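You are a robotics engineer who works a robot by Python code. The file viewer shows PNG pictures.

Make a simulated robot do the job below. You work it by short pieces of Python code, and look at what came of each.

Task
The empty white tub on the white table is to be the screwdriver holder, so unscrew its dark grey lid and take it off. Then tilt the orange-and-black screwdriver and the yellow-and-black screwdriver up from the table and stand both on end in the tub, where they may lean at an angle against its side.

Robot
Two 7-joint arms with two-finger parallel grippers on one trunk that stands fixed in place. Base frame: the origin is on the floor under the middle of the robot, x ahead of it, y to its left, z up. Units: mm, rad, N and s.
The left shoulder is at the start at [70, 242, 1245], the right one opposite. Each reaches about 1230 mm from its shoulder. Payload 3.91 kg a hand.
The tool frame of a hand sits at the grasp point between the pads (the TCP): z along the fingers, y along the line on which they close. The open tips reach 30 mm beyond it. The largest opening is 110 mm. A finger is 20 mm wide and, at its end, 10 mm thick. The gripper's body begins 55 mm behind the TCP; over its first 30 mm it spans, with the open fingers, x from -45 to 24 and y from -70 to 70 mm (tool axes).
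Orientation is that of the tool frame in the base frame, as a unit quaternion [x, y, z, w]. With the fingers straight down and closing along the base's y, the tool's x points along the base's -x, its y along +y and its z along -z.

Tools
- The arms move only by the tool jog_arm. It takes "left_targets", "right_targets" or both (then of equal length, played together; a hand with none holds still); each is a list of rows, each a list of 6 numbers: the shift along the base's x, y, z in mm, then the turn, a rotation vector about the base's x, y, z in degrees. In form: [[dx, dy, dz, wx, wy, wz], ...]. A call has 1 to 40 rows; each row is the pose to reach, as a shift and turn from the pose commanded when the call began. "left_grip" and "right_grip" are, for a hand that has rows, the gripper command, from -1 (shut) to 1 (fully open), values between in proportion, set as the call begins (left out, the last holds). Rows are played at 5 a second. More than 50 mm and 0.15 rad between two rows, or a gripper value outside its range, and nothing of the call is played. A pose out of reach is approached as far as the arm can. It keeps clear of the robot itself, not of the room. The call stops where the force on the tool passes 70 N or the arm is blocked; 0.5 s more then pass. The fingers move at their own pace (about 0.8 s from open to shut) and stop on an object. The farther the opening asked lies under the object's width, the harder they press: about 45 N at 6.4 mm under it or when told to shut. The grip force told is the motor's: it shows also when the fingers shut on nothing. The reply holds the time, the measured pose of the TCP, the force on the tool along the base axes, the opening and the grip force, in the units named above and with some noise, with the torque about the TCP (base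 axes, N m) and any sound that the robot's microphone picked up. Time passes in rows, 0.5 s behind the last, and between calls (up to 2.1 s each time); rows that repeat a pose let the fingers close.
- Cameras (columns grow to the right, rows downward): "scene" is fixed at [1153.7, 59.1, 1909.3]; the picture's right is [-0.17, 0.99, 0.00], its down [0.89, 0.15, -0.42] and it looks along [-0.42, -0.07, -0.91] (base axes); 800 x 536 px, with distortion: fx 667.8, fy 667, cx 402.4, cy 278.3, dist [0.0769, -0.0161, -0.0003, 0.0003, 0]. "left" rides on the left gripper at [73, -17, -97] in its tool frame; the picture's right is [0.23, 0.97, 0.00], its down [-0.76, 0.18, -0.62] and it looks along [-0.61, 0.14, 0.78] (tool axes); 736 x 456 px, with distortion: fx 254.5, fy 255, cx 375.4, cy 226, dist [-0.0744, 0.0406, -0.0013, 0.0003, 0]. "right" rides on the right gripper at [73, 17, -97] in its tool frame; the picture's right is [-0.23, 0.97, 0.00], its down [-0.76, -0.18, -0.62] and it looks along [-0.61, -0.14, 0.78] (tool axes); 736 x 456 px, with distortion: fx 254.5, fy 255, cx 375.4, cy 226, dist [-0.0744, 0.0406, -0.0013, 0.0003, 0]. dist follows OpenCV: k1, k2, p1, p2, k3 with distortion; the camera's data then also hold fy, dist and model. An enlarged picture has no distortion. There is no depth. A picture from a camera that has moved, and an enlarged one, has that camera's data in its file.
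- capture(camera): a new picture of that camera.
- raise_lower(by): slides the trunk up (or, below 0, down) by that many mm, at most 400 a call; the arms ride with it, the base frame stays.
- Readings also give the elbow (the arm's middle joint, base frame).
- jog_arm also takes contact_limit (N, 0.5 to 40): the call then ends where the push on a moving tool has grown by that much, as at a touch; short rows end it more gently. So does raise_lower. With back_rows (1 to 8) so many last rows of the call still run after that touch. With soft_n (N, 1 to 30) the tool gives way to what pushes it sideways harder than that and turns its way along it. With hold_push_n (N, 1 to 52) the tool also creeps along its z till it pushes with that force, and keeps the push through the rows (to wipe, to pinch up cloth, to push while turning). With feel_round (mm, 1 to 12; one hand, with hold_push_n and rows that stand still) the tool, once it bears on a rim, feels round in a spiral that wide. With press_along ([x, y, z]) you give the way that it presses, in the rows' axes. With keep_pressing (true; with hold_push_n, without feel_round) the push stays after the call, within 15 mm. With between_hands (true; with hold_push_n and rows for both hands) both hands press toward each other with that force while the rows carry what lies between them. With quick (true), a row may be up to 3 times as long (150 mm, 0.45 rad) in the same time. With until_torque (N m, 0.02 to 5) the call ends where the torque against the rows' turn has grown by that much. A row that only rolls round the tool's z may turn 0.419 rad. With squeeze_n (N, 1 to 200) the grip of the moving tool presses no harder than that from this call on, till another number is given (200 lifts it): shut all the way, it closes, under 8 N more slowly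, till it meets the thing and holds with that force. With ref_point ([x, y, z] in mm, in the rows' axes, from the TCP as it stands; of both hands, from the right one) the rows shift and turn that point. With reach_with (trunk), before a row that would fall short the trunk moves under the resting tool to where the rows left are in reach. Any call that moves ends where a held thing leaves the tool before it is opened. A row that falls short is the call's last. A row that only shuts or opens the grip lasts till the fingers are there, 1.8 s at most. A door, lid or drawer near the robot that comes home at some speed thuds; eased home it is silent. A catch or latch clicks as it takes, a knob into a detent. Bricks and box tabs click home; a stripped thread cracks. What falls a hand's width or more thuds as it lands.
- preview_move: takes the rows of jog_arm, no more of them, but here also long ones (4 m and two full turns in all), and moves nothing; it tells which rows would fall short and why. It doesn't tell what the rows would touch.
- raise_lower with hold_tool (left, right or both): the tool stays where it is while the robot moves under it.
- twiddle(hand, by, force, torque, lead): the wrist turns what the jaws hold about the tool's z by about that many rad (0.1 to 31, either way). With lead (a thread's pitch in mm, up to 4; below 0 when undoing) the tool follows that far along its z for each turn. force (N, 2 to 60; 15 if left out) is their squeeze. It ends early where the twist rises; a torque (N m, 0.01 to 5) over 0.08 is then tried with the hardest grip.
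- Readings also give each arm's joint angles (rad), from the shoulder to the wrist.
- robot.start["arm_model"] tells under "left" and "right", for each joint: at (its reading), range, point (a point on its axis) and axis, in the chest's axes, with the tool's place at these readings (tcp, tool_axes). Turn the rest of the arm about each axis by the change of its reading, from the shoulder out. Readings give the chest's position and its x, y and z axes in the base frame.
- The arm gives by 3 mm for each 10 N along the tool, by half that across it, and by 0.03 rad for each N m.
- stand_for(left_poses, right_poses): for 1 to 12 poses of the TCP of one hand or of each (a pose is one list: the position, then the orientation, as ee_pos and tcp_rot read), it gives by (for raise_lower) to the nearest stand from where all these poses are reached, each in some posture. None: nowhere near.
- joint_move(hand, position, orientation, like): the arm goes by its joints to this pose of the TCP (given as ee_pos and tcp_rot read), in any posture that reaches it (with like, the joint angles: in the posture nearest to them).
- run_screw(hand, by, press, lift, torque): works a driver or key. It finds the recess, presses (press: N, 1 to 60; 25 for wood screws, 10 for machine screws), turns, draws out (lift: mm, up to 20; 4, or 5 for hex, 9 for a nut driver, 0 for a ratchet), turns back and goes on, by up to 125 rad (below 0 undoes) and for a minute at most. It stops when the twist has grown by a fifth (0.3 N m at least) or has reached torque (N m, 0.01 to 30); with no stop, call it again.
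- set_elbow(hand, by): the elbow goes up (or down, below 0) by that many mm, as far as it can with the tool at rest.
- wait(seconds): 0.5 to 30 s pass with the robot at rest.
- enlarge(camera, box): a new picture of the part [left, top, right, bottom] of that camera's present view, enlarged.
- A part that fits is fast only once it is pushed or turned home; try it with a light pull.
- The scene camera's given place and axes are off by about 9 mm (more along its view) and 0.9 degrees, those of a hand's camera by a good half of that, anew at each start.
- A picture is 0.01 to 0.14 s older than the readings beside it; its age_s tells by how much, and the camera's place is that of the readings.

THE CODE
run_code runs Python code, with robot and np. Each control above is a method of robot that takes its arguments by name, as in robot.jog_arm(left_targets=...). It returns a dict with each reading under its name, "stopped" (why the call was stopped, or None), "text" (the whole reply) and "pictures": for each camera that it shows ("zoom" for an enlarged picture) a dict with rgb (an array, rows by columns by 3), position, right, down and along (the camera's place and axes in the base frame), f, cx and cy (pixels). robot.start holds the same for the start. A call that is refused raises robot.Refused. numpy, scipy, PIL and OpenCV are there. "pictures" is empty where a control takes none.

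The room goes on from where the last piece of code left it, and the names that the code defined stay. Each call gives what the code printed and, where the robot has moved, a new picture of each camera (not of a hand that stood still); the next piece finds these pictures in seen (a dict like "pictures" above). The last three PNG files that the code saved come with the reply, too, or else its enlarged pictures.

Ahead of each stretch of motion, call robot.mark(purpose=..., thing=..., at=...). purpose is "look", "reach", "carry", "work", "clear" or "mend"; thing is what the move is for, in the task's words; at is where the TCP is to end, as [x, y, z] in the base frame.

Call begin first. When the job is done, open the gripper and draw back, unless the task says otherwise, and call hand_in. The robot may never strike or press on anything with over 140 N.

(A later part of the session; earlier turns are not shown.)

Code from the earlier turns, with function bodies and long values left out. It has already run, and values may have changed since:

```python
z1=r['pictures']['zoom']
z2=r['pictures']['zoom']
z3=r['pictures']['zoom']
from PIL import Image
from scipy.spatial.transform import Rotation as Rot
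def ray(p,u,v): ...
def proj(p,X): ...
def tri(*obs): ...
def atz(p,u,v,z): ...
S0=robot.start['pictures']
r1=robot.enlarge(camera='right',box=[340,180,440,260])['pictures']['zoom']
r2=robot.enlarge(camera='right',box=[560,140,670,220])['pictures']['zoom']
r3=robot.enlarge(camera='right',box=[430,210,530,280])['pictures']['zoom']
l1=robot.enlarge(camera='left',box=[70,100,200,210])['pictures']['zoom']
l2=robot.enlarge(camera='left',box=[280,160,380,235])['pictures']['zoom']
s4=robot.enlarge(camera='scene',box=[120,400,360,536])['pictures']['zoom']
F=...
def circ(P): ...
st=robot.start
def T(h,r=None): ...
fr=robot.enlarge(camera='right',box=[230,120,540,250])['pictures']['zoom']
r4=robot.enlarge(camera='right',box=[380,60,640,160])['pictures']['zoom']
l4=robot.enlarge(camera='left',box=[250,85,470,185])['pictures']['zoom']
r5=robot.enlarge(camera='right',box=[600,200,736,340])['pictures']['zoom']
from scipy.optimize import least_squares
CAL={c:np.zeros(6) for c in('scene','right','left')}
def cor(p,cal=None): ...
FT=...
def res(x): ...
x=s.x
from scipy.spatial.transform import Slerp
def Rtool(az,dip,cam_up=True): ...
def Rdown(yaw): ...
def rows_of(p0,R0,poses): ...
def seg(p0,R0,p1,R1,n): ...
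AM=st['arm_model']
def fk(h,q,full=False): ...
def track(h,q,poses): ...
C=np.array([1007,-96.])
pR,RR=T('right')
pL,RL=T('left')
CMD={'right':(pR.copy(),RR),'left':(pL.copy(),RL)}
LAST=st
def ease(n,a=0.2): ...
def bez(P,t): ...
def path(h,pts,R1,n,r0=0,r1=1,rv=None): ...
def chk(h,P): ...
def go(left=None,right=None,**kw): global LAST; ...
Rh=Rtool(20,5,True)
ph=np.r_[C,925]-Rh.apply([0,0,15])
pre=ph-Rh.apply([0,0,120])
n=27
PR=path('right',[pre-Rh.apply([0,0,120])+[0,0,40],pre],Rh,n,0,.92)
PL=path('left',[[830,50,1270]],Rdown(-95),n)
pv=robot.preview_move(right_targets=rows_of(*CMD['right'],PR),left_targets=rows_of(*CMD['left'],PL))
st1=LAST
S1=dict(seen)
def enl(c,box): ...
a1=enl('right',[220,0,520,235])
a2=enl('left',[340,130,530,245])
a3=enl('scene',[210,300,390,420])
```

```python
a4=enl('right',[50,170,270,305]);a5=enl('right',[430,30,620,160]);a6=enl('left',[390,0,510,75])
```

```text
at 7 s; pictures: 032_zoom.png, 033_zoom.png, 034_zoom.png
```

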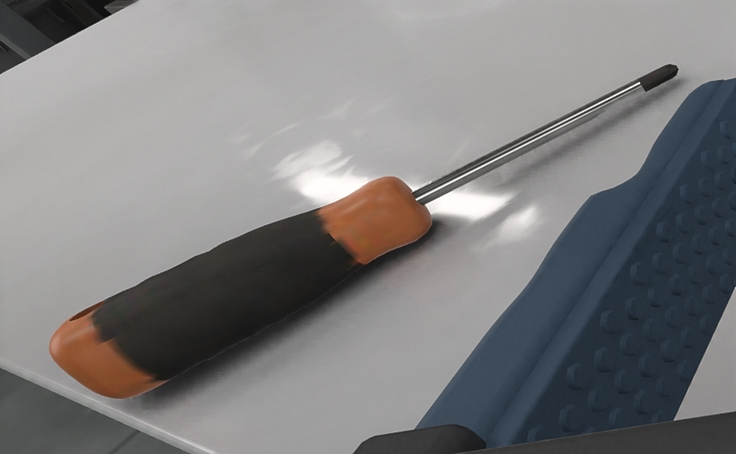

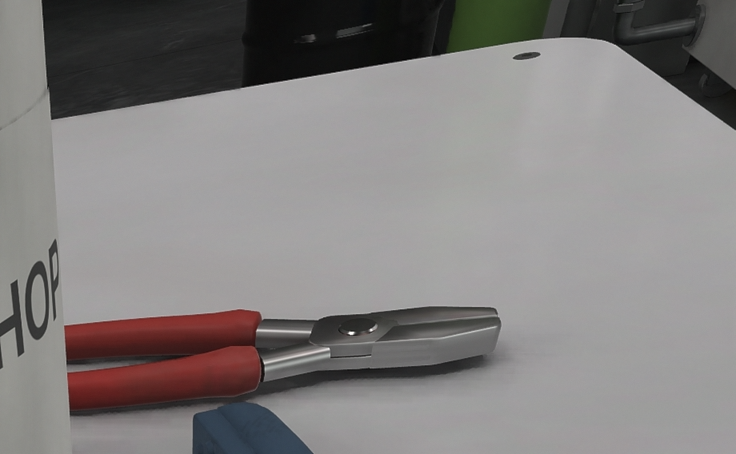

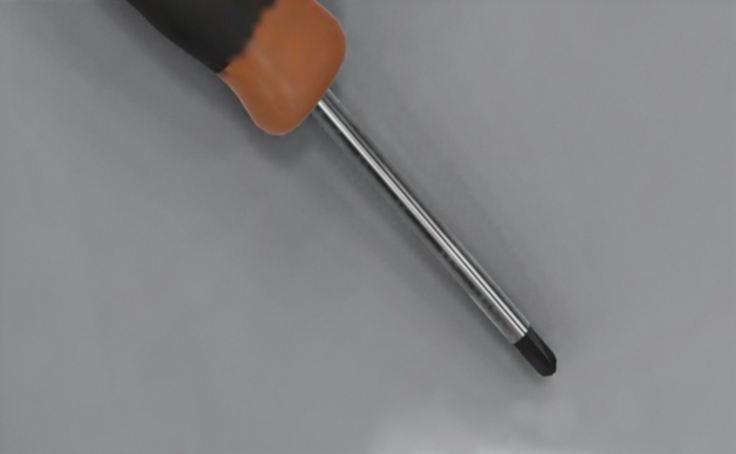

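```python
from scipy.ndimage import map_coordinates,gaussian_filter
def edge(p,a,b,n=4,w=5):
    a=np.array(a,float);b=np.array(b,float);d=(b-a)/np.linalg.norm(b-a);nn=np.array([-d[1],d[0]])
    im=gaussian_filter(p['rgb'].astype(float),(.7,.7,0));out=[]
    for t in np.linspace(0,1,n):
        c=a+(b-a)*t;s=np.arange(-w,w+.01,.25)
        pr=np.mean([[map_coordinates(im[...,k],[c[1]+s*nn[1]+e*d[1],c[0]+s*nn[0]+e*d[0]],order=3) for k in range(3)] for e in(-3,0,3)],0)
        g=np.linalg.norm(np.gradient(pr,axis=1),axis=0);out.append((p,*(c+s[g.argmax()]*nn)))
    return out
SIL=edge(a1,(216,135),(316,382))+edge(a1,(486,80),(503,345))+edge(a2,(335,200),(357,275),2)+edge(a2,(500,98),(560,184),2)+edge(r3,(216,282),(236,346),2)+edge(r3,(473,192),(534,300),2)+edge(z1,(480,200),(508,275),2)+edge(z1,(240,383),(280,423),2)
print([np.round(s[1:],1) for s in SIL])
F['otip']=F['otip'][:2]+[(a4,678,68),(a6,553,374)]
F['otb']=[(z3,255.5,454),(a4,642,84),(a6,523,335)]
F['ytip']=F['ytip'][:3]+[(a2,322,349.5)]
F['ytipbase']=F['ytipbase'][:3]+[(a2,299,355.5)]
F['yhole']=F['yhole'][:3]+[(a2,37.5,436.5)]
F['piv']=[(s4,296,486),(a5,357.5,325)]
LID=[(z1,u,v) for u,v in [(184,262),(340,100),(476,230),(320,394),(230,140),(450,155),(225,355),(430,345)]]+[(a2,u,v) for u,v in [(530,226),(460,242),(410,288),(392,335),(410,383),(470,406),(600,255),(617,295)]]
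FT2=[(st,)+f for f in FT]+[(st1,'right',a3,1,1,241,408),(st1,'right',a3,-1,1,250,408),(st1,'right',a3,-1,-1,580,351),(st1,'right',a2,1,1,263,347),(st1,'right',a2,-1,1,258,329),(st1,'right',a2,1,-1,231,167)]
keys=list(F)
grp={}
for i,ps in enumerate([(r1,r2,r3,r4,r5),(l1,l2,l4),(a1,a4,a5),(a2,a6)]):
    for p in ps:grp[id(p)]=i
def res(x):
    cal={c:x[6*i:6*i+6] for i,c in enumerate(('scene','right','left'))}
    g=x[18:21];tb=x[21:26];N=x[26:50].reshape(4,6);P=x[50:].reshape(-1,3);out=[];cache={}
    def cp(p):
        if id(p) not in cache: cache[id(p)]=cor(p,{p['cam']:cal[p['cam']]+(N[grp[id(p)]] if id(p) in grp else 0)})
        return cache[id(p)]
    out+=list(cal['scene']/[5,5,8,.5,.5,.5])+list(cal['right']/[3,3,4,.3,.3,.3])+list(cal['left']/[3,3,4,.3,.3,.3])
    out+=list((g-[10,55,30])/[.7,1,1])+list((N/[.4,.4,.4,.1,.1,.1]).ravel())
    for k,X in zip(keys,P):
        for p,u,v in F[k]: out+=list((proj(cp(p),X)[0]-[u,v])/1.5)
    for r_,h,p,sx,sy,u,v in FT2:
        t,R=T(h,r_);X=t+R.apply(g*[sx,sy,1]);out+=list((proj(cp(p),X)[0]-[u,v])/2.5)
    for p,u,v in SIL:
        o,d=ray(cp(p),u,v);e=tb[:2]-o[:2];out.append((abs(e[0]*d[1]-e[1]*d[0])/np.linalg.norm(d[:2])-tb[2])/.5)
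    for p,u,v in LID:
        out.append((np.linalg.norm(atz(cp(p),u,v,tb[3])[:2]-tb[:2])-tb[4])/.7)
    return np.array(out)
x0=np.r_[x[:21],1007,-96,52,1028,49,np.zeros(24),np.concatenate([tri(*F[k])[0] for k in keys])]
s=least_squares(res,x0,loss='soft_l1');print(s.cost,len(s.fun));x=s.x
sd=np.sqrt(np.diag(np.linalg.inv(s.jac.T@s.jac)))
for i,c in enumerate(('scene','right','left')): CAL[c]=x[6*i:6*i+6];print(c,CAL[c],sd[6*i:6*i+6])
print(x[18:21],'tub',x[21:26],sd[21:26]);print(x[26:50].reshape(4,6))
for k,X,e in zip(keys,x[50:].reshape(-1,3),sd[50:].reshape(-1,3)):print(k,X,e)
print(s.fun[45:])
```

```text
[array([216.2, 134.9]), array([250.7, 216.8]), array([284.3, 299. ]), array([315.5, 382.2]), array([486.,  80.]), array([492.4, 168.3]), array([498.1, 256.6]), array([503., 345.]), array([333.8, 200.4]), array([358. , 274.7]), array([499.8,  98.1]), array([562.1, 182.6]), array([213.9, 282.7]), array([235.5, 346.1]), array([473.4, 191.8]), array([534.9, 299.5]), array([479.5, 200.2]), array([506.6, 275.5]), array([240.2, 382.8]), array([280.5, 422.5])]
25.825769645749396 185
scene [-6.11 -1.45 -1.9  -0.42  0.46 -0.17] [2.28 1.99 0.83 0.13 0.13 0.06]
right [ 1.91  1.73  4.65  0.27 -0.2  -0.05] [0.49 0.73 0.78 0.15 0.12 0.13]
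left [-4.01  1.02 -5.86  0.03 -0.36  0.75] [0.49 0.69 0.89 0.12 0.11 0.12]
[ 9.55 55.89 30.63] tub [1007.85  -97.52   52.1  1025.95   48.82] [0.61 0.47 0.16 1.01 0.24]
[[-0.02 -0.04  0.    0.02 -0.01 -0.01]
 [-0.   -0.01 -0.05  0.03 -0.04 -0.02]
 [-0.18  0.    0.    0.01 -0.05 -0.01]
 [-0.04  0.21  0.03 -0.06  0.01  0.04]]
bolt [ 832.17 -366.02  850.16] [0.96 0.83 1.72]
ytip [ 989.87 -244.71  855.61] [0.9  0.72 1.44]
yhole [ 806.26 -324.5   882.  ] [0.85 0.71 1.43]
ytipbase [ 975.23 -250.49  858.26] [0.9  0.71 1.46]
otip [1005.11  103.59  855.76] [0.82 0.61 1.12]
ohole [841.53 200.19 881.89] [0.81 0.6  1.44]
b1 [ 952.02 -199.68  141.32] [ 4.08  2.69 10.55]
b2 [950.1  678.73 145.11] [ 4.1   6.21 10.69]
gus [1001.72  484.15  143.19] [ 4.39  4.63 10.47]
otb [991.83 111.41 857.5 ] [0.8  0.58 1.16]
piv [1128.   -226.73  865.06] [1.02 0.78 1.15]
[ 0.1   0.02 -0.07  0.04 -0.31 -0.19  0.04  0.13  0.09  0.04 -0.01 -0.48
 -0.07 -0.53 -0.04  0.12 -0.04 -0.12  0.86 -0.57  0.28  0.16 -0.03 -0.64
 -0.57  0.6   0.16  0.12 -1.27 -0.63  0.15 -0.33  0.16 -0.18  0.45 -0.48
 -0.15 -0.02  0.02  0.01  0.13  0.03  0.03  0.26  0.07 -0.22 -0.01 -0.06
 -0.02  0.06  0.01  0.06  0.02 -0.06  0.18  0.38 -0.08 -0.14 -0.31  0.09
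 -0.3  -0.08 -0.2   0.03  0.55  0.4   0.48  1.14  0.49  0.24 -0.16 -0.41
  0.11 -0.79  0.37 -1.1   0.1   0.15  0.41 -0.32  0.16  0.38  0.15  0.06
  0.07 -0.41  0.03 -0.23 -0.11 -0.05 -0.02  0.04 -0.85 -3.86 -0.63  0.2
 -0.96  0.31  0.15  0.47 -0.39 -0.11  0.3   1.04  0.34 -0.85 -1.41  0.56
 -0.39  0.2   0.28 -0.37  0.19  0.34  0.39  0.88 -0.36  0.19 -0.15 -0.02
 -0.34 -0.29 -0.45  0.97  0.11  0.56  0.85  0.02  2.55  1.09 -0.19 -0.55
  0.28  1.07 -1.61 -1.21 -0.21 -0.48 -1.05 -0.3 ]
at 7 s; pictures: none, as the robot has not moved
```

```python
C=x[21:23].copy();ZT=851.;ZL=1026.
def oncyl(p,u,v,r):
    o,d=ray(cor(p),u,v);e=o[:2]-C;a=d[:2]@d[:2];b=e@d[:2];c=e@e-r*r;t=(-b-np.sqrt(max(b*b-a*c,0)))/a;return o+t*d
print('lid low',[oncyl(a1,u,v,49)[2] for u,v in[(200,40),(250,25),(300,10)]],[oncyl(a2,u,v,49)[2] for u,v in[(500,207),(430,239)]])
print('ring',[oncyl(a1,u,v,48)[2] for u,v in[(215,60),(300,32)]],'shoulder',oncyl(a1,300,100,52))
ph=np.r_[C,922]-Rh.apply([0,0,13])
n=16
PR=path('right',[ph-Rh.apply([0,0,42])],Rh,n)
PL=path('left',[np.r_[C,1220],np.r_[C,1085]],Rdown(-203),n,0,.95)
print(chk('right',PR),chk('left',PL))
if chk('left',PL)[1]>.149:
    n=18;PR=path('right',[ph-Rh.apply([0,0,42])],Rh,n);PL=path('left',[np.r_[C,1220],np.r_[C,1085]],Rdown(-203),n,0,.95)
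pv=robot.preview_move(right_targets=rows_of(*CMD['right'],PR),left_targets=rows_of(*CMD['left'],PL));print(pv['text'])
if pv['text']=='every row is in reach':
    robot.mark(purpose='reach',thing='white tub (right hand) and its dark grey lid (left hand)',at=list(map(float,ph)))
    r=go(left=PL,right=PR)
    st2=LAST
    b1=enl('right',[120,0,640,320]);b2=enl('left',[190,90,590,330]);b3=enl('scene',[210,380,410,520])
```

```text
lid low [np.float64(1015.3181341005139), np.float64(1015.0685455898033), np.float64(1014.8569929439897)] [np.float64(1007.4828354085685), np.float64(1010.4123867053124)]
ring [np.float64(1009.7836427172573), np.float64(1010.4669563364416)] shoulder [ 956.45 -105.43  995.82]
(np.float64(5.878670489025756), 7.88106850030428e-17) (np.float64(29.458896070386796), 0.14469744986068267)
every row is in reach
left err [ 1.35 -1.48 -0.1 ] [0.05 0.22 0.16]
right err [-1.16 -0.24  1.61] [ 0.07 -0.05  0.04]
None
clock: 10.8
left_ee_pos: [1009.2, -99.0, 1084.9]
left_tcp_rot: [0.98, -0.198, -0.002, 0.0]
left_force: [-0.2, 0.5, 0.2]
left_torque: [0.03, -0.02, -0.01]
left_finger_gap: 110.0
left_finger_force: 0.1
left_joint angles: [1.604, 0.03, -1.543, 0.799, 1.567, -1.609, -2.772]
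left_elbow: [610.0, 220.1, 1266.2]
right_ee_pos: [955.2, -116.5, 928.4]
right_tcp_rot: [0.726, 0.128, 0.666, -0.118]
right_force: [0.4, -0.2, -0.7]
right_torque: [-0.01, -0.01, 0.01]
right_finger_gap: 109.9
right_finger_force: 0.1
right_joint angles: [0.382, -0.091, -0.024, 1.658, 0.496, -0.637, 2.625]
right_elbow: [306.6, -190.6, 760.8]
left joints allow a turn about the tool's z of: [0.175, -5.76]
right joints allow a turn about the tool's z of: [0.175, -6.283]
trunk travel left (down, up): [-690.0, 250.0]
chest position: [13.2, -1.1, 1244.7]
chest axes: [[0.9999, 0.0, -0.0111], [0.0, 1.0, 0.0007], [0.0111, -0.0007, 0.9999]]
at 11 s; pictures: scene, right, left, 037_zoom.png, 038_zoom.png, 039_zoom.png
```

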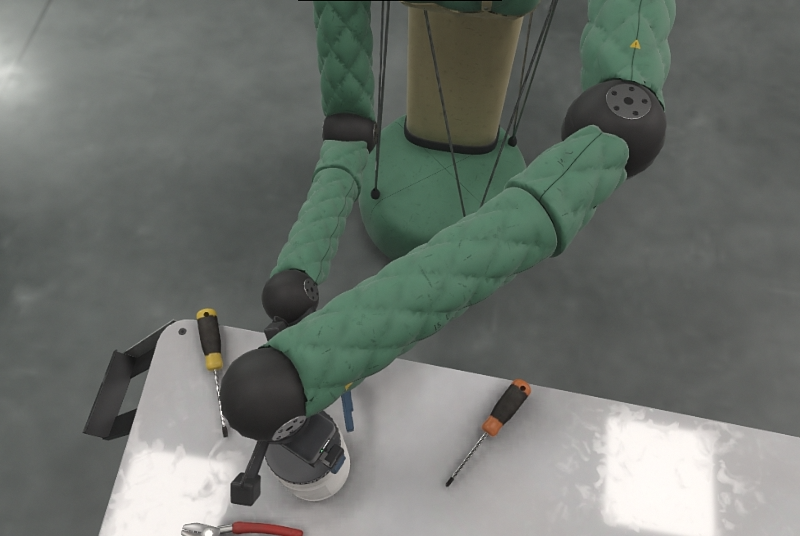

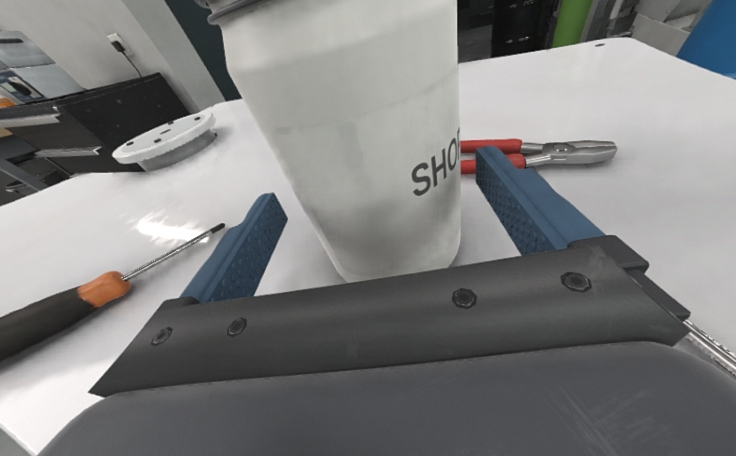

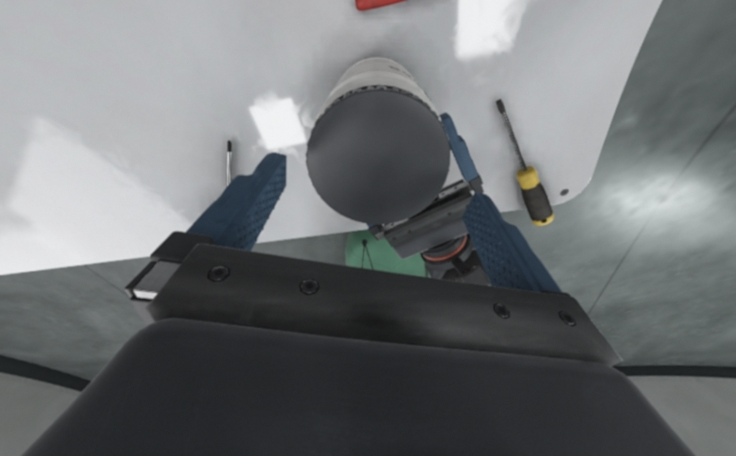

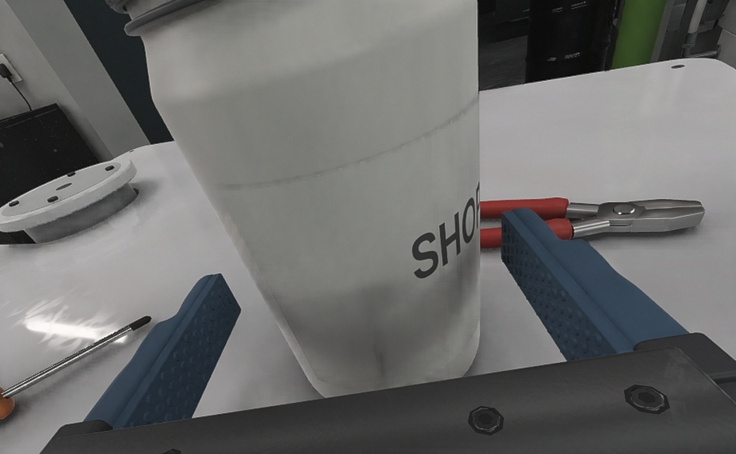

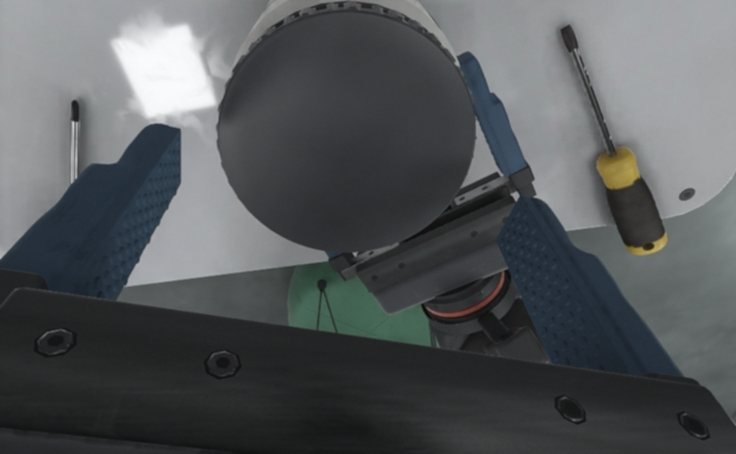

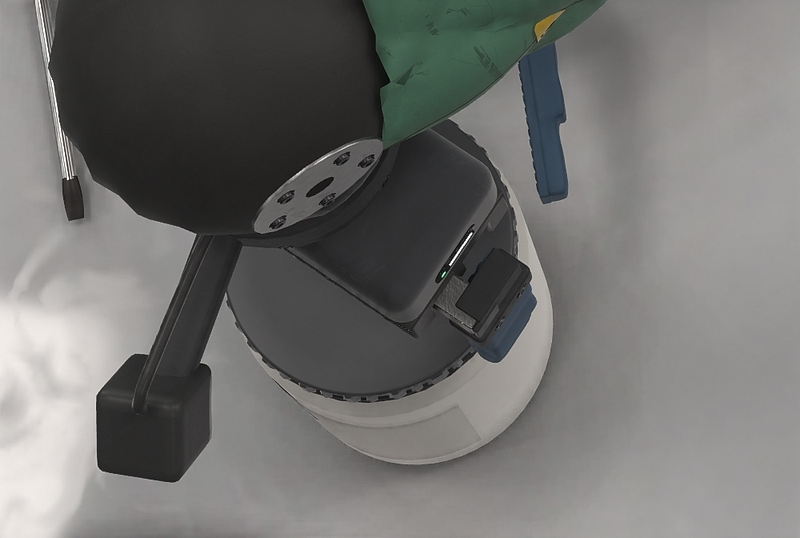

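```python
SIL2=edge(b1,(172,138),(305,370))+edge(b1,(477,40),(480,320))
print([np.round(s_[1:],1) for s_ in SIL2])
SIL=SIL+SIL2
LID2=[(b2,u,v) for u,v in [(345,11),(280,27),(235,75),(219,140),(245,207),(300,246),(400,241),(455,195),(474,130),(458,68),(410,24)]]
LID=LID+LID2
F['otip']+=[(b1,151,318),(b2,75,99)];F['otb']+=[(b1,131,326),(b2,75,121)];F['piv']+=[(b1,624,208.5)]
F['ytip']+=[(b2,564.5,26)];F['ytipbase']+=[(b2,573,50)];F['yhole']+=[(b2,648,246.5)];F['bolt']+=[(b2,686.5,193.5)]
grp[id(b1)]=4;grp[id(b2)]=5
NG=6
def res(x):
    cal={c:x[6*i:6*i+6] for i,c in enumerate(('scene','right','left'))}
    g=x[18:21];tb=x[21:26];N=x[26:26+6*NG].reshape(NG,6);P=x[26+6*NG:].reshape(-1,3);out=[];cache={}
    def cp(p):
        if id(p) not in cache: cache[id(p)]=cor(p,{p['cam']:cal[p['cam']]+(N[grp[id(p)]] if id(p) in grp else 0)})
        return cache[id(p)]
    out+=list(cal['scene']/[5,5,8,.5,.5,.5])+list(cal['right']/[3,3,4,.3,.3,.3])+list(cal['left']/[3,3,4,.3,.3,.3])
    out+=list((g-[10,55,30])/[.7,1,1])+list((N/[.4,.4,.4,.1,.1,.1]).ravel())
    for k,X in zip(keys,P):
        for p,u,v in F[k]: out+=list((proj(cp(p),X)[0]-[u,v])/1.5)
    for r_,h,p,sx,sy,u,v in FT2:
        t,R=T(h,r_);X=t+R.apply(g*[sx,sy,1]);out+=list((proj(cp(p),X)[0]-[u,v])/2.5)
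    for p,u,v in SIL:
        o,d=ray(cp(p),u,v);e=tb[:2]-o[:2];out.append((abs(e[0]*d[1]-e[1]*d[0])/np.linalg.norm(d[:2])-tb[2])/.5)
    for p,u,v in LID:
        out.append((np.linalg.norm(atz(cp(p),u,v,tb[3])[:2]-tb[:2])-tb[4])/.7)
    return np.array(out)
x0=np.r_[x[:26],np.zeros(6*NG),x[50:]]
s=least_squares(res,x0,loss='soft_l1');print(s.cost,len(s.fun));x=s.x
sd=np.sqrt(np.diag(np.linalg.inv(s.jac.T@s.jac)))
for i,c in enumerate(('scene','right','left')): CAL[c]=x[6*i:6*i+6];print(c,CAL[c],sd[6*i:6*i+6])
print(x[18:21],'tub',x[21:26],sd[21:26]);print(x[26:62].reshape(NG,6))
PT=dict(zip(keys,x[62:].reshape(-1,3)))
for k in PT:print(k,PT[k])
print(s.fun[-len(SIL)-len(LID):])
print('lid by left alone',circ(np.array([atz(cor(p),u,v,x[24]) for p,u,v in LID2])))
def f(tb):
    out=[]
    for p,u,v in SIL2:
        o,d=ray(cor(p),u,v);e=tb[:2]-o[:2];out.append(abs(e[0]*d[1]-e[1]*d[0])/np.linalg.norm(d[:2])-x[23])
    return out
cr=least_squares(f,C).x;t,R=T('right',st2);print('tub by right alone',cr,R.inv().apply(np.r_[cr,924]-t))
C=x[21:23].copy()
print('lid low',[oncyl(a1,u,v,49)[2] for u,v in[(200,40),(250,25),(300,10)]],[oncyl(b3,u,v,49)[2] for u,v in[(360,402),(420,391)]],oncyl(b2,345,2,49)[2])
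b4=enl('right',[180,0,280,60]);b5=enl('left',[320,50,440,125])
```

```text
[array([172.7, 137.6]), array([217.6, 214.6]), array([260.4, 292.8]), array([303. , 371.1]), array([477.5,  40. ]), array([479. , 133.3]), array([474. , 226.7]), array([479.5, 320. ])]
35.746066894177 234
scene [-6.02 -1.74 -2.32 -0.47  0.45 -0.18] [2.19 1.94 0.77 0.12 0.13 0.05]
right [ 1.8   1.62  4.56  0.26 -0.19 -0.06] [0.46 0.66 0.68 0.14 0.11 0.12]
left [-3.96  0.95 -5.76  0.03 -0.32  0.75] [0.45 0.63 0.75 0.11 0.1  0.1 ]
[ 9.58 55.97 30.96] tub [1008.59  -97.36   52.12 1025.67   48.96] [0.52 0.36 0.15 0.83 0.21]
[[-0.01 -0.03  0.05  0.02 -0.02 -0.01]
 [-0.01  0.01 -0.06  0.01 -0.05 -0.02]
 [-0.1  -0.02  0.17 -0.   -0.03  0.01]
 [-0.01  0.18 -0.   -0.06  0.03  0.03]
 [-0.19  0.13 -0.24  0.   -0.02 -0.03]
 [ 0.29  0.17  0.09 -0.01  0.06  0.03]]
bolt [ 832.76 -366.3   849.37]
ytip [ 990.61 -244.72  854.96]
yhole [ 806.81 -324.71  881.23]
ytipbase [ 975.73 -250.49  857.93]
otip [1005.7   103.91  855.21]
ohole [841.87 200.52 881.49]
b1 [ 953.07 -199.72  139.22]
b2 [950.91 680.02 143.31]
gus [1002.62  485.14  141.43]
otb [992.29 111.66 857.21]
piv [1128.73 -226.89  864.55]
[ 0.71 -0.49 -1.05  0.92 -0.26  0.36  0.47 -0.16  0.34  0.59  0.36  0.74
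 -0.23  0.32 -0.04  0.12 -0.26 -0.29 -0.66  0.89 -0.14 -1.3  -0.78  0.26
 -0.09  0.47 -3.89 -0.04  0.01  0.75  0.62 -0.5   2.71  1.06 -0.54 -1.03
  0.11  1.05 -1.53 -1.13 -0.21 -0.64 -1.39 -0.68  0.28  1.06 -0.21 -0.13
  0.37  1.1  -0.21 -0.49 -0.76  0.6   0.95]
lid by left alone (array([1009.1 ,  -96.77]), np.float64(98.16783425088082), np.float64(0.4041663816386508))
tub by right alone [1009.7   -96.98] [ 0.59  0.34 58.06]
lid low [np.float64(1015.4265268980372), np.float64(1015.1841256333006), np.float64(1014.9768718856465)] [np.float64(1009.6296128141348), np.float64(1009.9035997237231)] 1007.7220990948376
at 11 s; pictures: 041_zoom.png, 042_zoom.png
```

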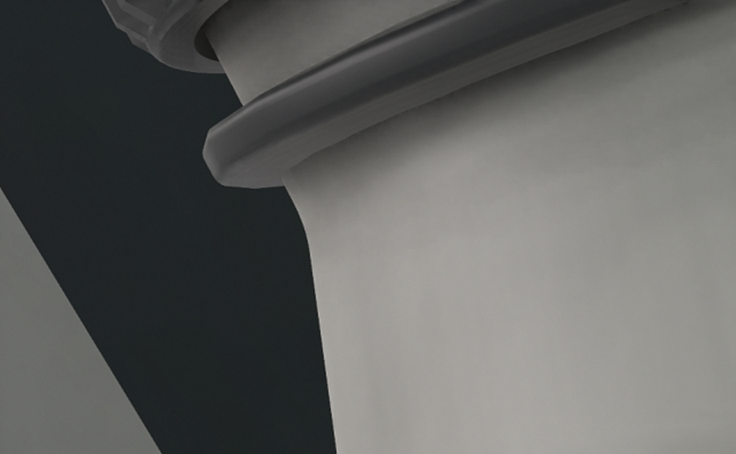

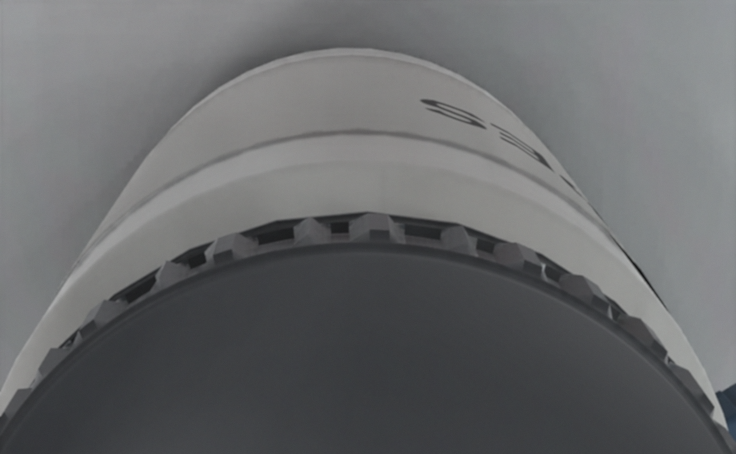

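```python
def tang(p,u,v):
    o,d=ray(cor(p),u,v);t=(C-o[:2])@d[:2]/(d[:2]@d[:2]);X=o+t*d;return round(np.linalg.norm(X[:2]-C),1),round(X[2],1)
print([tang(b4,u,v) for u,v in [(203,150),(128,42),(232,85),(308,240),(160,60)]],tang(b1,155,105))
C=np.array([1009.0,-97.1])
ph=np.r_[C,922]-Rh.apply([0,0,12])
PR=path('right',[ph],Rh,7)
eL=T('left')[0]*0+ (T('left',LAST)[0]-CMD['left'][0])
pl=np.r_[C,1043]-np.r_[eL[:2],0]
PL=path('left',[pl+[0,0,20],pl],CMD['left'][1],7)
robot.mark(purpose='reach',thing='white tub (right hand) and its dark grey lid (left hand)',at=list(map(float,ph)))
r=go(left=PL,right=PR)
if not r['stopped'] and np.linalg.norm(r['right_force'])<4 and np.linalg.norm(r['left_force'])<4:
    r=go(right=[CMD['right']],right_grip=-1)
```

```text
[(np.float64(48.8), np.float64(1010.8)), (np.float64(49.5), np.float64(1015.2)), (np.float64(46.0), np.float64(1012.8)), (np.float64(46.2), np.float64(1006.4)), (np.float64(48.6), np.float64(1014.3))] (np.float64(51.5), np.float64(993.5))
left err [ 0.85 -0.48 -0.1 ] [0.05 0.22 0.16]
right err [-1.57 -0.41  0.95] [ 0.07 -0.05  0.04]
None
clock: 12.6
left_ee_pos: [1008.5, -96.1, 1042.9]
left_tcp_rot: [0.98, -0.198, -0.002, 0.0]
left_force: [-0.2, -0.2, 0.0]
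left_torque: [0.0, -0.01, 0.01]
left_finger_gap: 110.0
left_finger_force: 0.0
left_joint angles: [1.559, 0.038, -1.545, 0.813, 1.538, -1.576, -2.766]
left_elbow: [610.4, 227.3, 1240.7]
right_ee_pos: [996.2, -101.6, 924.0]
right_tcp_rot: [0.726, 0.128, 0.666, -0.118]
right_force: [0.9, 0.0, 0.0]
right_torque: [0.02, 0.0, -0.01]
right_finger_gap: 109.9
right_finger_force: 0.1
right_joint angles: [0.452, -0.106, -0.024, 1.541, 0.504, -0.592, 2.597]
right_elbow: [338.8, -182.7, 778.0]
left joints allow a turn about the tool's z of: [0.175, -5.76]
right joints allow a turn about the tool's z of: [0.175, -6.283]
trunk travel left (down, up): [-690.0, 250.0]
chest position: [13.6, -0.9, 1244.7]
chest axes: [[0.9999, 0.0, -0.0114], [0.0, 1.0, 0.0005], [0.0114, -0.0005, 0.9999]]
right err [-1.57 -0.71  1.15] [0.03 0.19 0.21]
None
clock: 13.9
left_ee_pos: [1008.6, -96.2, 1043.0]
left_tcp_rot: [0.98, -0.198, -0.002, 0.0]
left_force: [-0.8, -0.6, 0.6]
left_mean force: [0.14, 0.11, -0.19]
left_torque: [0.03, 0.03, 0.01]
left_finger_gap: 110.0
left_finger_force: 0.2
left_joint angles: [1.559, 0.038, -1.545, 0.813, 1.538, -1.576, -2.766]
left_elbow: [610.4, 227.3, 1240.7]
right_ee_pos: [996.2, -101.9, 924.2]
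right_tcp_rot: [0.727, 0.129, 0.664, -0.119]
right_force: [1.3, -0.7, 0.4]
right_mean force: [-0.03, -0.16, 0.09]
right_torque: [-0.03, -0.03, -0.01]
right_finger_gap: 100.6
right_finger_force: 44.8
right_joint angles: [0.452, -0.108, -0.023, 1.541, 0.503, -0.593, 2.599]
right_elbow: [339.9, -183.6, 779.5]
right joints allow a turn about the tool's z of: [0.175, -6.283]
trunk travel left (down, up): [-690.0, 250.0]
chest position: [13.6, -1.0, 1244.6]
chest axes: [[0.9999, 0.0, -0.0114], [0.0, 1.0, 0.0006], [0.0114, -0.0006, 0.9999]]
at 14 s; pictures: scene, right, left
```

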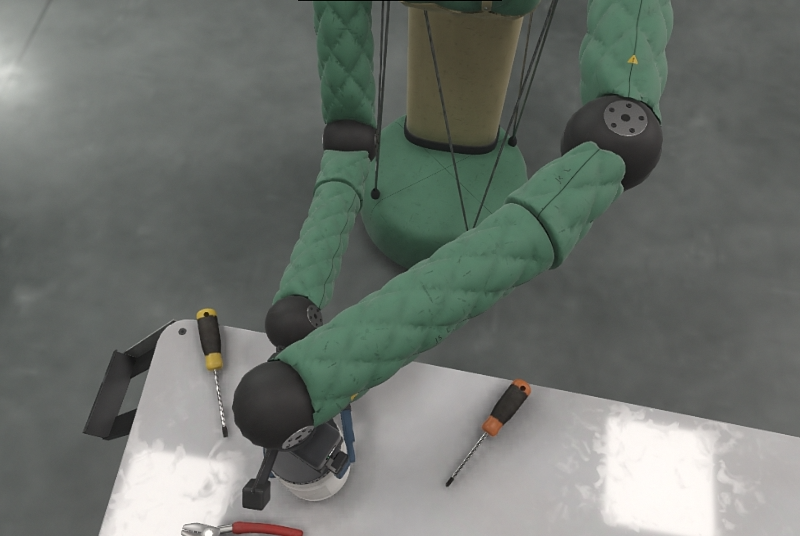

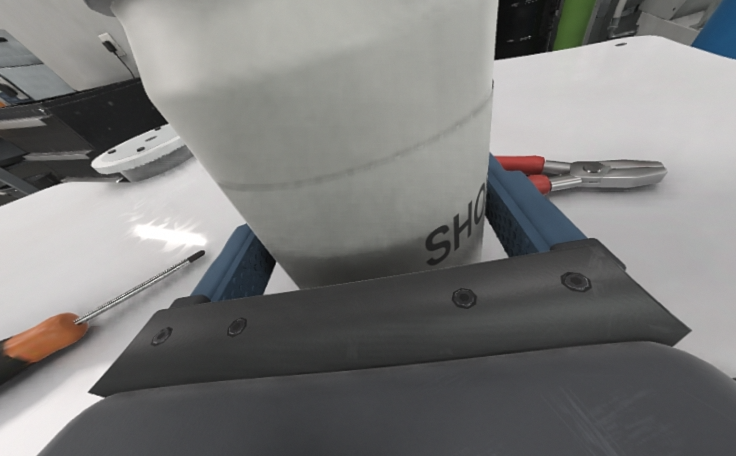

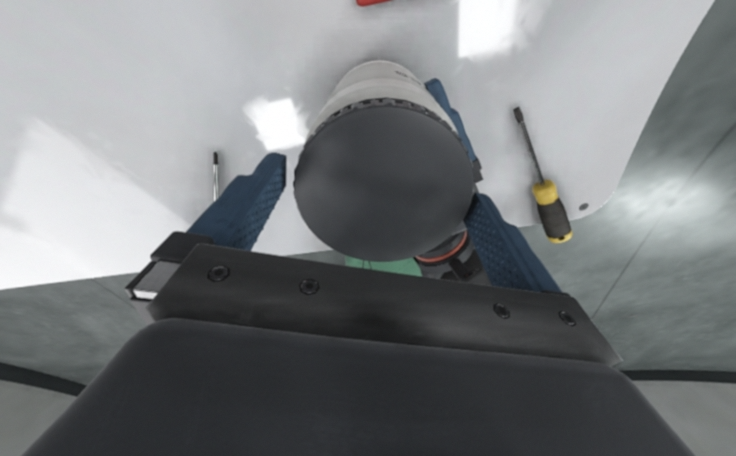

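```python
def brief(r):
    for h in('left','right'):
        print(h,r[h+'_ee_pos'],'F',r.get(h+'_mean force',r[h+'_force']),'T',r[h+'_torque'],'gap',r[h+'_finger_gap'],r[h+'_finger_force'],'q',r[h+'_joint angles'])
def go(left=None,right=None,**kw):
    global LAST
    for h,P in(('left',left),('right',right)):
        if P is not None: kw[h+'_targets']=rows_of(*CMD[h],P)
    r=robot.jog_arm(**kw);LAST=r
    for h,P in(('left',left),('right',right)):
        if P is not None:
            CMD[h]=T(h,r) if r['stopped'] else P[-1]
            p,R=T(h,r);print(h,'err',p-P[-1][0],np.degrees((R*P[-1][1].inv()).as_rotvec()))
    print('stopped:',r['stopped']);brief(r)
    print([l for l in r['text'].split('\n') if not l.startswith(('left_','right_','chest','trunk'))])
    return r
robot.mark(purpose='work',thing='dark grey lid',at=[1009.,-97.,1047.])
p0,R0=CMD['left'];p0=p0+[0.3,-0.7,0.7]
r=go(left=[(p0,R0)],left_grip=-1)
def turn(deg,n,pitch=3.5):
    p0,R0=CMD['left']
    return [(p0+[0,0,pitch*deg*t/360],Rot.from_euler('z',deg*t,degrees=True)*R0) for t in ease(n)]
if not r['stopped'] and r['left_finger_gap']>90:
    r=go(left=turn(70,11))
```

```text
left err [-0.95  0.72  0.2 ] [-0.09  0.14  0.16]
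stopped: None
left [1007.0, -95.6, 1043.9] F [0.6, -3.0, -0.8] T [-0.14, -0.02, 0.0] gap 98.2 45.7 q [1.559, 0.04, -1.541, 0.817, 1.536, -1.576, -2.765]
right [996.8, -100.8, 926.3] F [-1.3, 2.7, 1.0] T [-0.16, -0.07, -0.01] gap 100.6 44.3 q [0.452, -0.108, -0.024, 1.543, 0.503, -0.593, 2.597]
['clock: 15.8', "left joints allow a turn about the tool's z of: [0.175, -5.76]"]
left err [-0.65  0.12 -0.18] [-0.2   0.16  0.03]
stopped: None
left [1007.3, -96.2, 1044.2] F [1.2, -3.6, -1.2] T [-0.32, -0.07, -0.07] gap 98.2 44.7 q [1.566, 0.042, -1.548, 0.817, 1.548, -1.576, -1.546]
right [996.6, -101.0, 926.3] F [-0.7, 3.8, 1.1] T [-0.12, -0.08, 0.15] gap 100.6 44.6 q [0.454, -0.098, -0.035, 1.545, 0.499, -0.593, 2.615]
['clock: 18.3', "left joints allow a turn about the tool's z of: [1.396, -4.538]"]
at 18 s; pictures: scene, left
```

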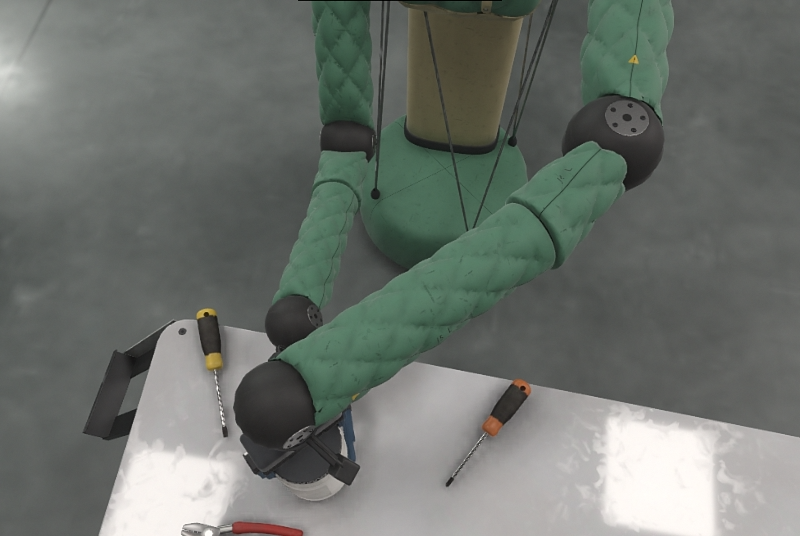

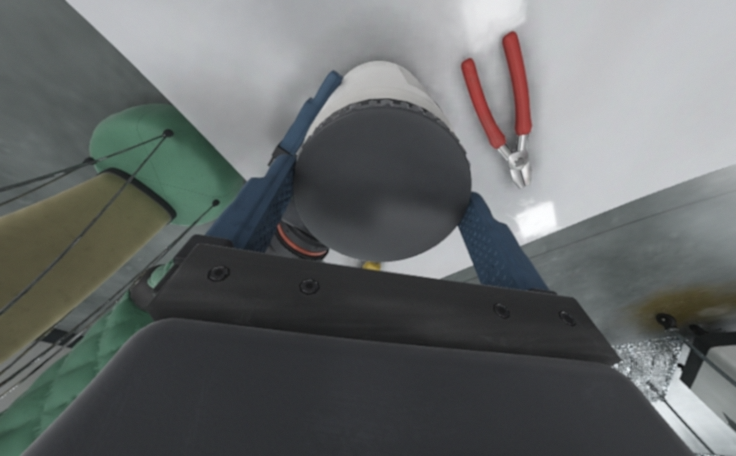

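```python
c1=enl('right',[60,0,640,330])
```

```text
at 18 s; pictures: 049_zoom.png
```

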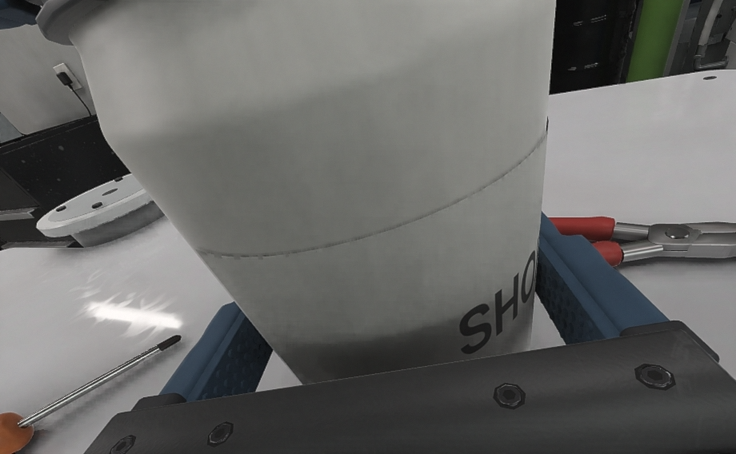

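```python
r=go(left=turn(252,20))
```

```text
left err [-0.35 -1.88  0.57] [-0.02 -0.26  0.33]
stopped: None
left [1007.6, -98.2, 1047.4] F [-0.8, -2.1, 0.9] T [-0.07, -0.02, -0.03] gap 98.2 44.6 q [1.536, 0.042, -1.48, 0.826, 1.473, -1.602, 2.861]
right [996.4, -100.9, 922.4] F [-0.7, 0.9, 0.0] T [-0.08, -0.04, 0.0] gap 100.6 45.2 q [0.452, -0.099, -0.033, 1.541, 0.501, -0.588, 2.609]
['clock: 22.7', "left joints allow a turn about the tool's z of: [5.76, -0.175]"]
at 23 s; pictures: scene, left
```

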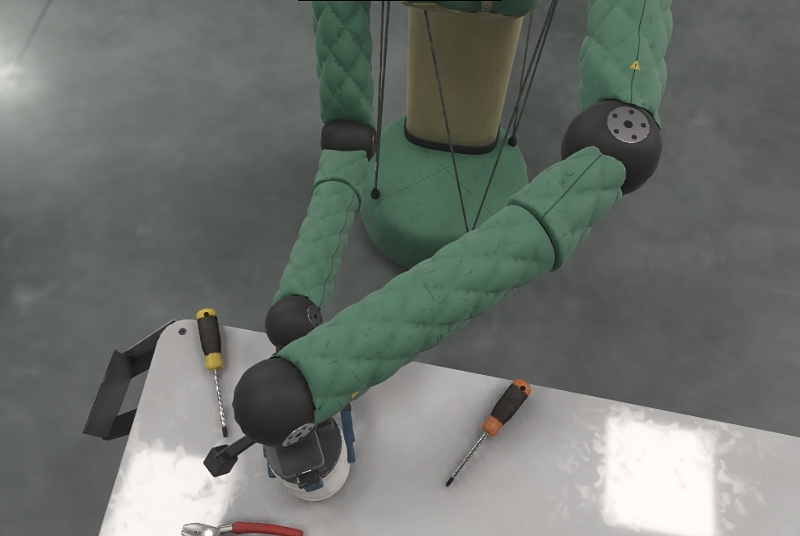

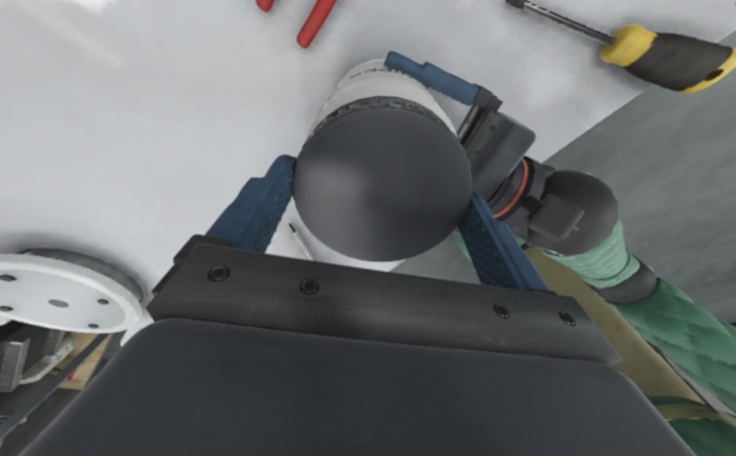

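```python
pk,Rk=CMD['left']
robot.mark(purpose='work',thing='dark grey lid',at=list(map(float,pk+[0,0,18])))
r=go(left=[(pk+[0,0,d],Rk) for d in (1.5,3,5,7,10,14,18)],contact_limit=6)
```

```text
left err [-1.55 -0.18  0.27] [ 0.14 -0.22  0.07]
stopped: None
left [1006.4, -96.5, 1065.1] F [0.6, -0.4, 0.6] T [-0.01, 0.01, -0.01] gap 98.2 44.8 q [1.552, 0.042, -1.468, 0.826, 1.475, -1.621, 2.857]
right [996.5, -100.9, 922.4] F [0.0, 0.4, -0.3] T [-0.02, -0.04, -0.02] gap 100.6 44.8 q [0.452, -0.101, -0.031, 1.541, 0.501, -0.588, 2.611]
['clock: 24.5', "left joints allow a turn about the tool's z of: [5.76, -0.175]"]
at 24 s; pictures: scene, left
```

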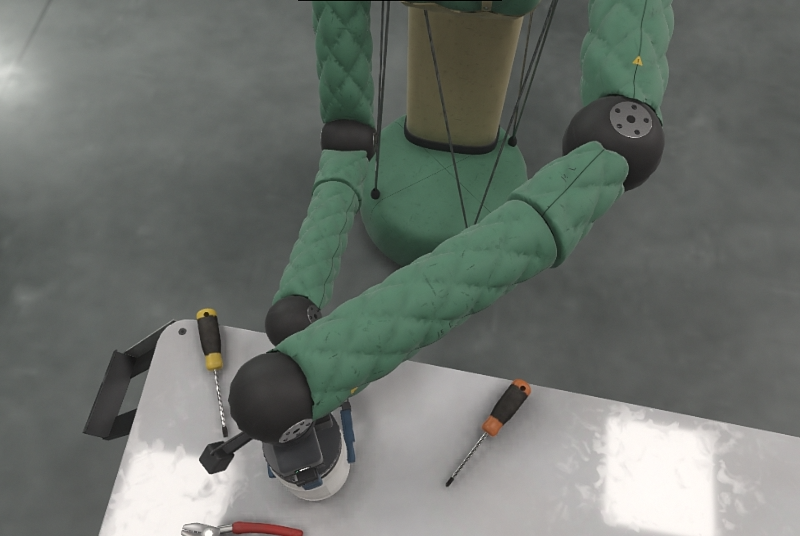

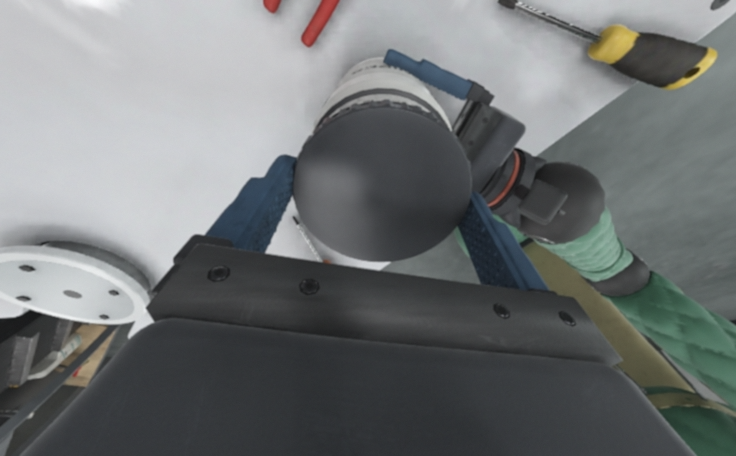

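```python
pd=np.array([985,325,881.])
robot.mark(purpose='carry',thing='dark grey lid',at=list(pd))
p0,R0=CMD['left']
PL=path('left',[p0+[0,40,70],[990,325,1120],pd+[0,0,14]],Rdown(-30),24,0.03,.95)
print(chk('left',PL))
pv=robot.preview_move(left_targets=rows_of(*CMD['left'],PL));print(pv['text'])
if pv['text']=='every row is in reach':
    r=go(left=PL)
    if not r['stopped']:
        p0,R0=CMD['left']
        r=go(left=[(p0-[0,0,d],R0) for d in (4,7,9,10.5,12,13,14,15,16,17,18)],contact_limit=3)
```

```text
(np.float64(30.159290988866868), 0.13766272156293546)
every row is in reach
left err [-0.3  1.1  0.8] [-0.25 -0.05  0.09]
stopped: None
left [984.7, 326.1, 895.8] F [0.3, 1.2, -0.8] T [-0.02, 0.02, 0.0] gap 98.2 44.8 q [1.396, 0.628, -1.546, 1.129, 1.473, -1.429, -0.017]
right [996.3, -101.6, 925.1] F [0.6, 0.4, -0.5] T [0.02, 0.0, 0.04] gap 100.6 45.1 q [0.454, -0.099, -0.031, 1.541, 0.501, -0.592, 2.615]
['clock: 30.1', "left joints allow a turn about the tool's z of: [2.967, -2.967]"]
left err [-0.5  0.5  3.1] [-0.14 -0.08  0.09]
stopped: stopped in row 11 (left hand): the force on the tool changed by as much as was asked; the commanded pose now lies on the row's line, as far along as the tool got
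left [984.5, 325.5, 880.1] F [0.9, 0.3, 1.3] T [0.05, -0.08, -0.03] gap 98.2 44.8 q [1.379, 0.625, -1.545, 1.121, 1.463, -1.415, -0.021]
right [996.5, -101.4, 925.1] F [0.2, -0.1, -1.1] T [0.01, -0.02, 0.01] gap 100.6 45.3 q [0.456, -0.099, -0.031, 1.541, 0.501, -0.592, 2.615]
['clock: 32.9', "left joints allow a turn about the tool's z of: [2.967, -2.967]", "stopped in row 11 (left hand): the force on the tool changed by as much as was asked; the commanded pose now lies on the row's line, as far along as the tool got"]
at 33 s; pictures: scene, left
```

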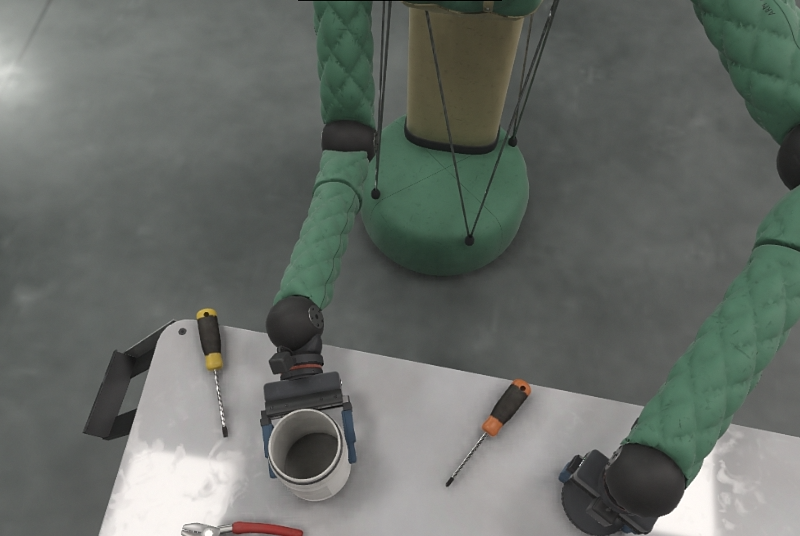

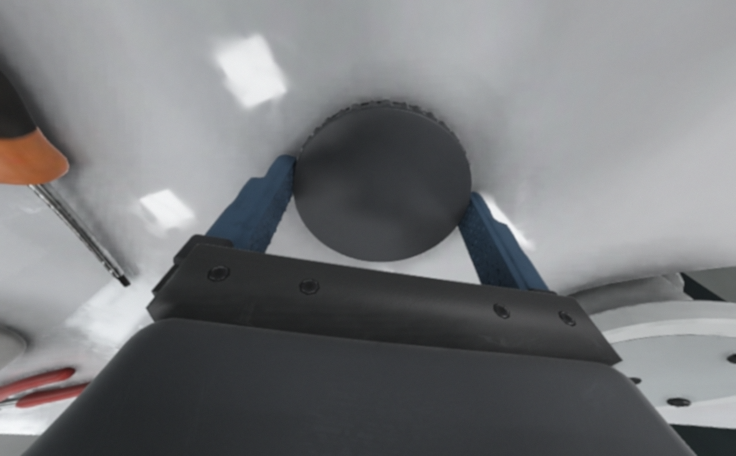

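```python
ZT=850.
d1=enl('scene',[250,395,370,510])
# orange outline in z3, yellow outline in z2 (pairs across the handle)
def prof(p,pairs,end,tip,zc=866):
    out=[]
    for a,b in pairs:
        A=atz(cor(p),*a,zc);B=atz(cor(p),*b,zc);out.append(((A+B)/2,np.linalg.norm(A-B)))
    E=atz(cor(p),*end,zc)
    for m,w in out: print(m,'w',round(w,1),'from tip',round(np.linalg.norm(m-tip),1),'az',round(np.degrees(np.arctan2(*(tip-m)[[1,0]])),1))
    print('end',E,np.linalg.norm(E-tip))
prof(z3,[((484,90),(553,132)),((455,128),(524,172)),((425,168),(494,212)),((400,213),(452,250)),((370,252),(424,289))],(532,82),PT['otip'])
prof(z2,[((319,86),(387,78)),((325,135),(395,127)),((333,180),(401,172)),((348,220),(400,212)),((351,256),(408,249))],(351,62),PT['ytip'])
print('o shaft root',tri((cor(z3),389,282),(cor(a4),418,197),(cor(a6),320,100)))
print('y shaft root',tri((cor(z2),382.5,268),(cor(b2),612,153)))
print('bracket',tri((cor(z2),56,200),(cor(fr),184,181)),tri((cor(z2),247,98),(cor(r1),176,96)))
```

```text
[838.5  199.27 866.  ] w 32.6 from tip 192.8 az -29.7
[856.95 189.09 866.  ] w 32.8 from tip 171.7 az -29.8
[875.66 178.67 866.  ] w 32.6 from tip 150.4 az -29.9
[894.97 167.08 866.  ] w 25.2 from tip 127.9 az -29.7
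[912.71 157.3  866.  ] w 25.7 from tip 107.8 az -29.9
end [825.22 203.67 866.  ] 206.494439513354
[ 801.93 -329.87  866.  ] w 33.5 from tip 207.3 az 24.3
[ 826.3 -319.   866. ] w 34.1 from tip 180.7 az 24.3
[ 848.23 -308.93  866.  ] w 32.9 from tip 156.6 az 24.3
[ 867.33 -299.75  866.  ] w 25.0 from tip 135.4 az 24.1
[ 884.59 -291.92  866.  ] w 27.2 from tip 116.6 az 24.0
end [ 791.77 -333.96  866.  ] 218.21932733661313
o shaft root (array([917.03, 155.06, 862.03]), [0.1, 0.1, 0.0])
y shaft root (array([ 889.25, -291.49,  856.03]), [0.1, 0.1])
bracket (array([ 809.45, -572.3 ,  569.35]), [22.7, 22.7]) (array([ 808.44, -376.52,  836.06]), [14.0, 14.0])
at 33 s; pictures: 058_zoom.png
```

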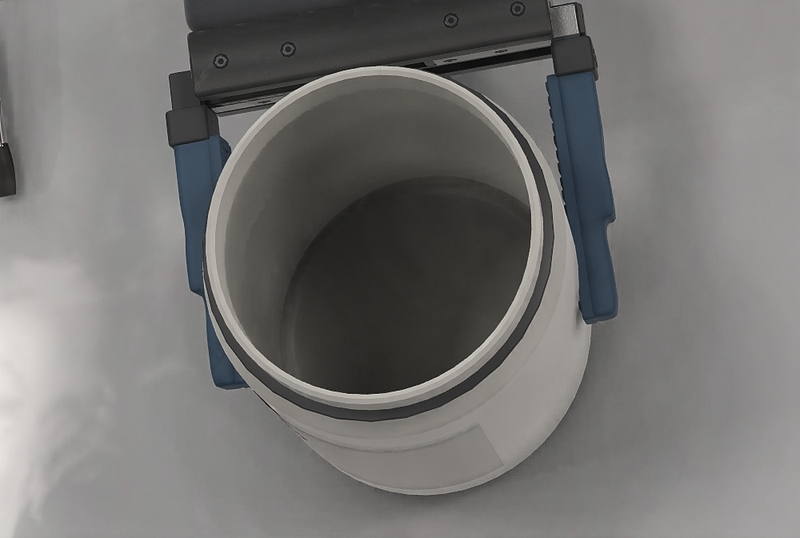

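```python
inn=[(224,230),(250,140),(310,90),(380,75),(450,92),(505,145),(531,230),(505,320),(440,380),(375,394),(305,377),(245,315)]
for z in (1020,1024): print(z,circ(np.array([atz(cor(d1),u,v,z) for u,v in inn])))
print('floor',circ(np.array([atz(cor(d1),u,v,856) for u,v in [(282,320),(300,260),(345,205),(400,180),(450,176),(500,190),(528,207)]])))
print(tri((cor(r1),176,96),(cor(l1),238,68)),tri((cor(r1),112,130),(cor(l1),156,66)))
def atx(p,u,v,x):
    o,d=ray(cor(p),u,v);return o+d*(x-o[0])/d[0]
print(atx(z2,247,98,813),atx(z2,80,210,813),atx(z2,56,200,813),atx(fr,184,181,800))
print(tri((cor(z2),56,200),(cor(r1),176,96),(cor(l1),238,68)))
print(tri((cor(z2),50,203),(cor(fr),154,197)),tri((cor(z2),17,492),(cor(fr),203,297)))
Image.fromarray(S0['right']['rgb'][150:260,270:400]).resize((780,660),Image.BICUBIC).save('br.png')
Image.fromarray(S0['left']['rgb'][60:160,60:170]).resize((770,700),Image.BICUBIC).save('bl.png')
```

```text
1020 (array([1007.74,  -93.96]), np.float64(87.22764643692841), np.float64(1.035145437325099))
1024 (array([1008.39,  -93.3 ]), np.float64(86.83655052349222), np.float64(1.0305042350589015))
floor (array([1007.1 ,  -97.06]), np.float64(96.67535299337776), np.float64(0.2103458198211888))
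(array([ 812.96, -366.42,  819.21]), [0.0, 0.0]) (array([ 812.21, -392.08,  837.92]), [0.3, 0.3])
[ 813.   -386.96  846.65] [ 813.   -581.69  566.62] [ 813.   -591.66  580.93] [ 800.   -544.96  577.46]
(array([ 853.61, -432.54,  766.98]), [63.6, 52.7, 16.6])
(array([ 813.97, -597.06,  574.83]), [0.5, 0.5]) (array([ 986.23, -574.13,  576.08]), [17.5, 17.5])
at 33 s; pictures: br.png, bl.png
```

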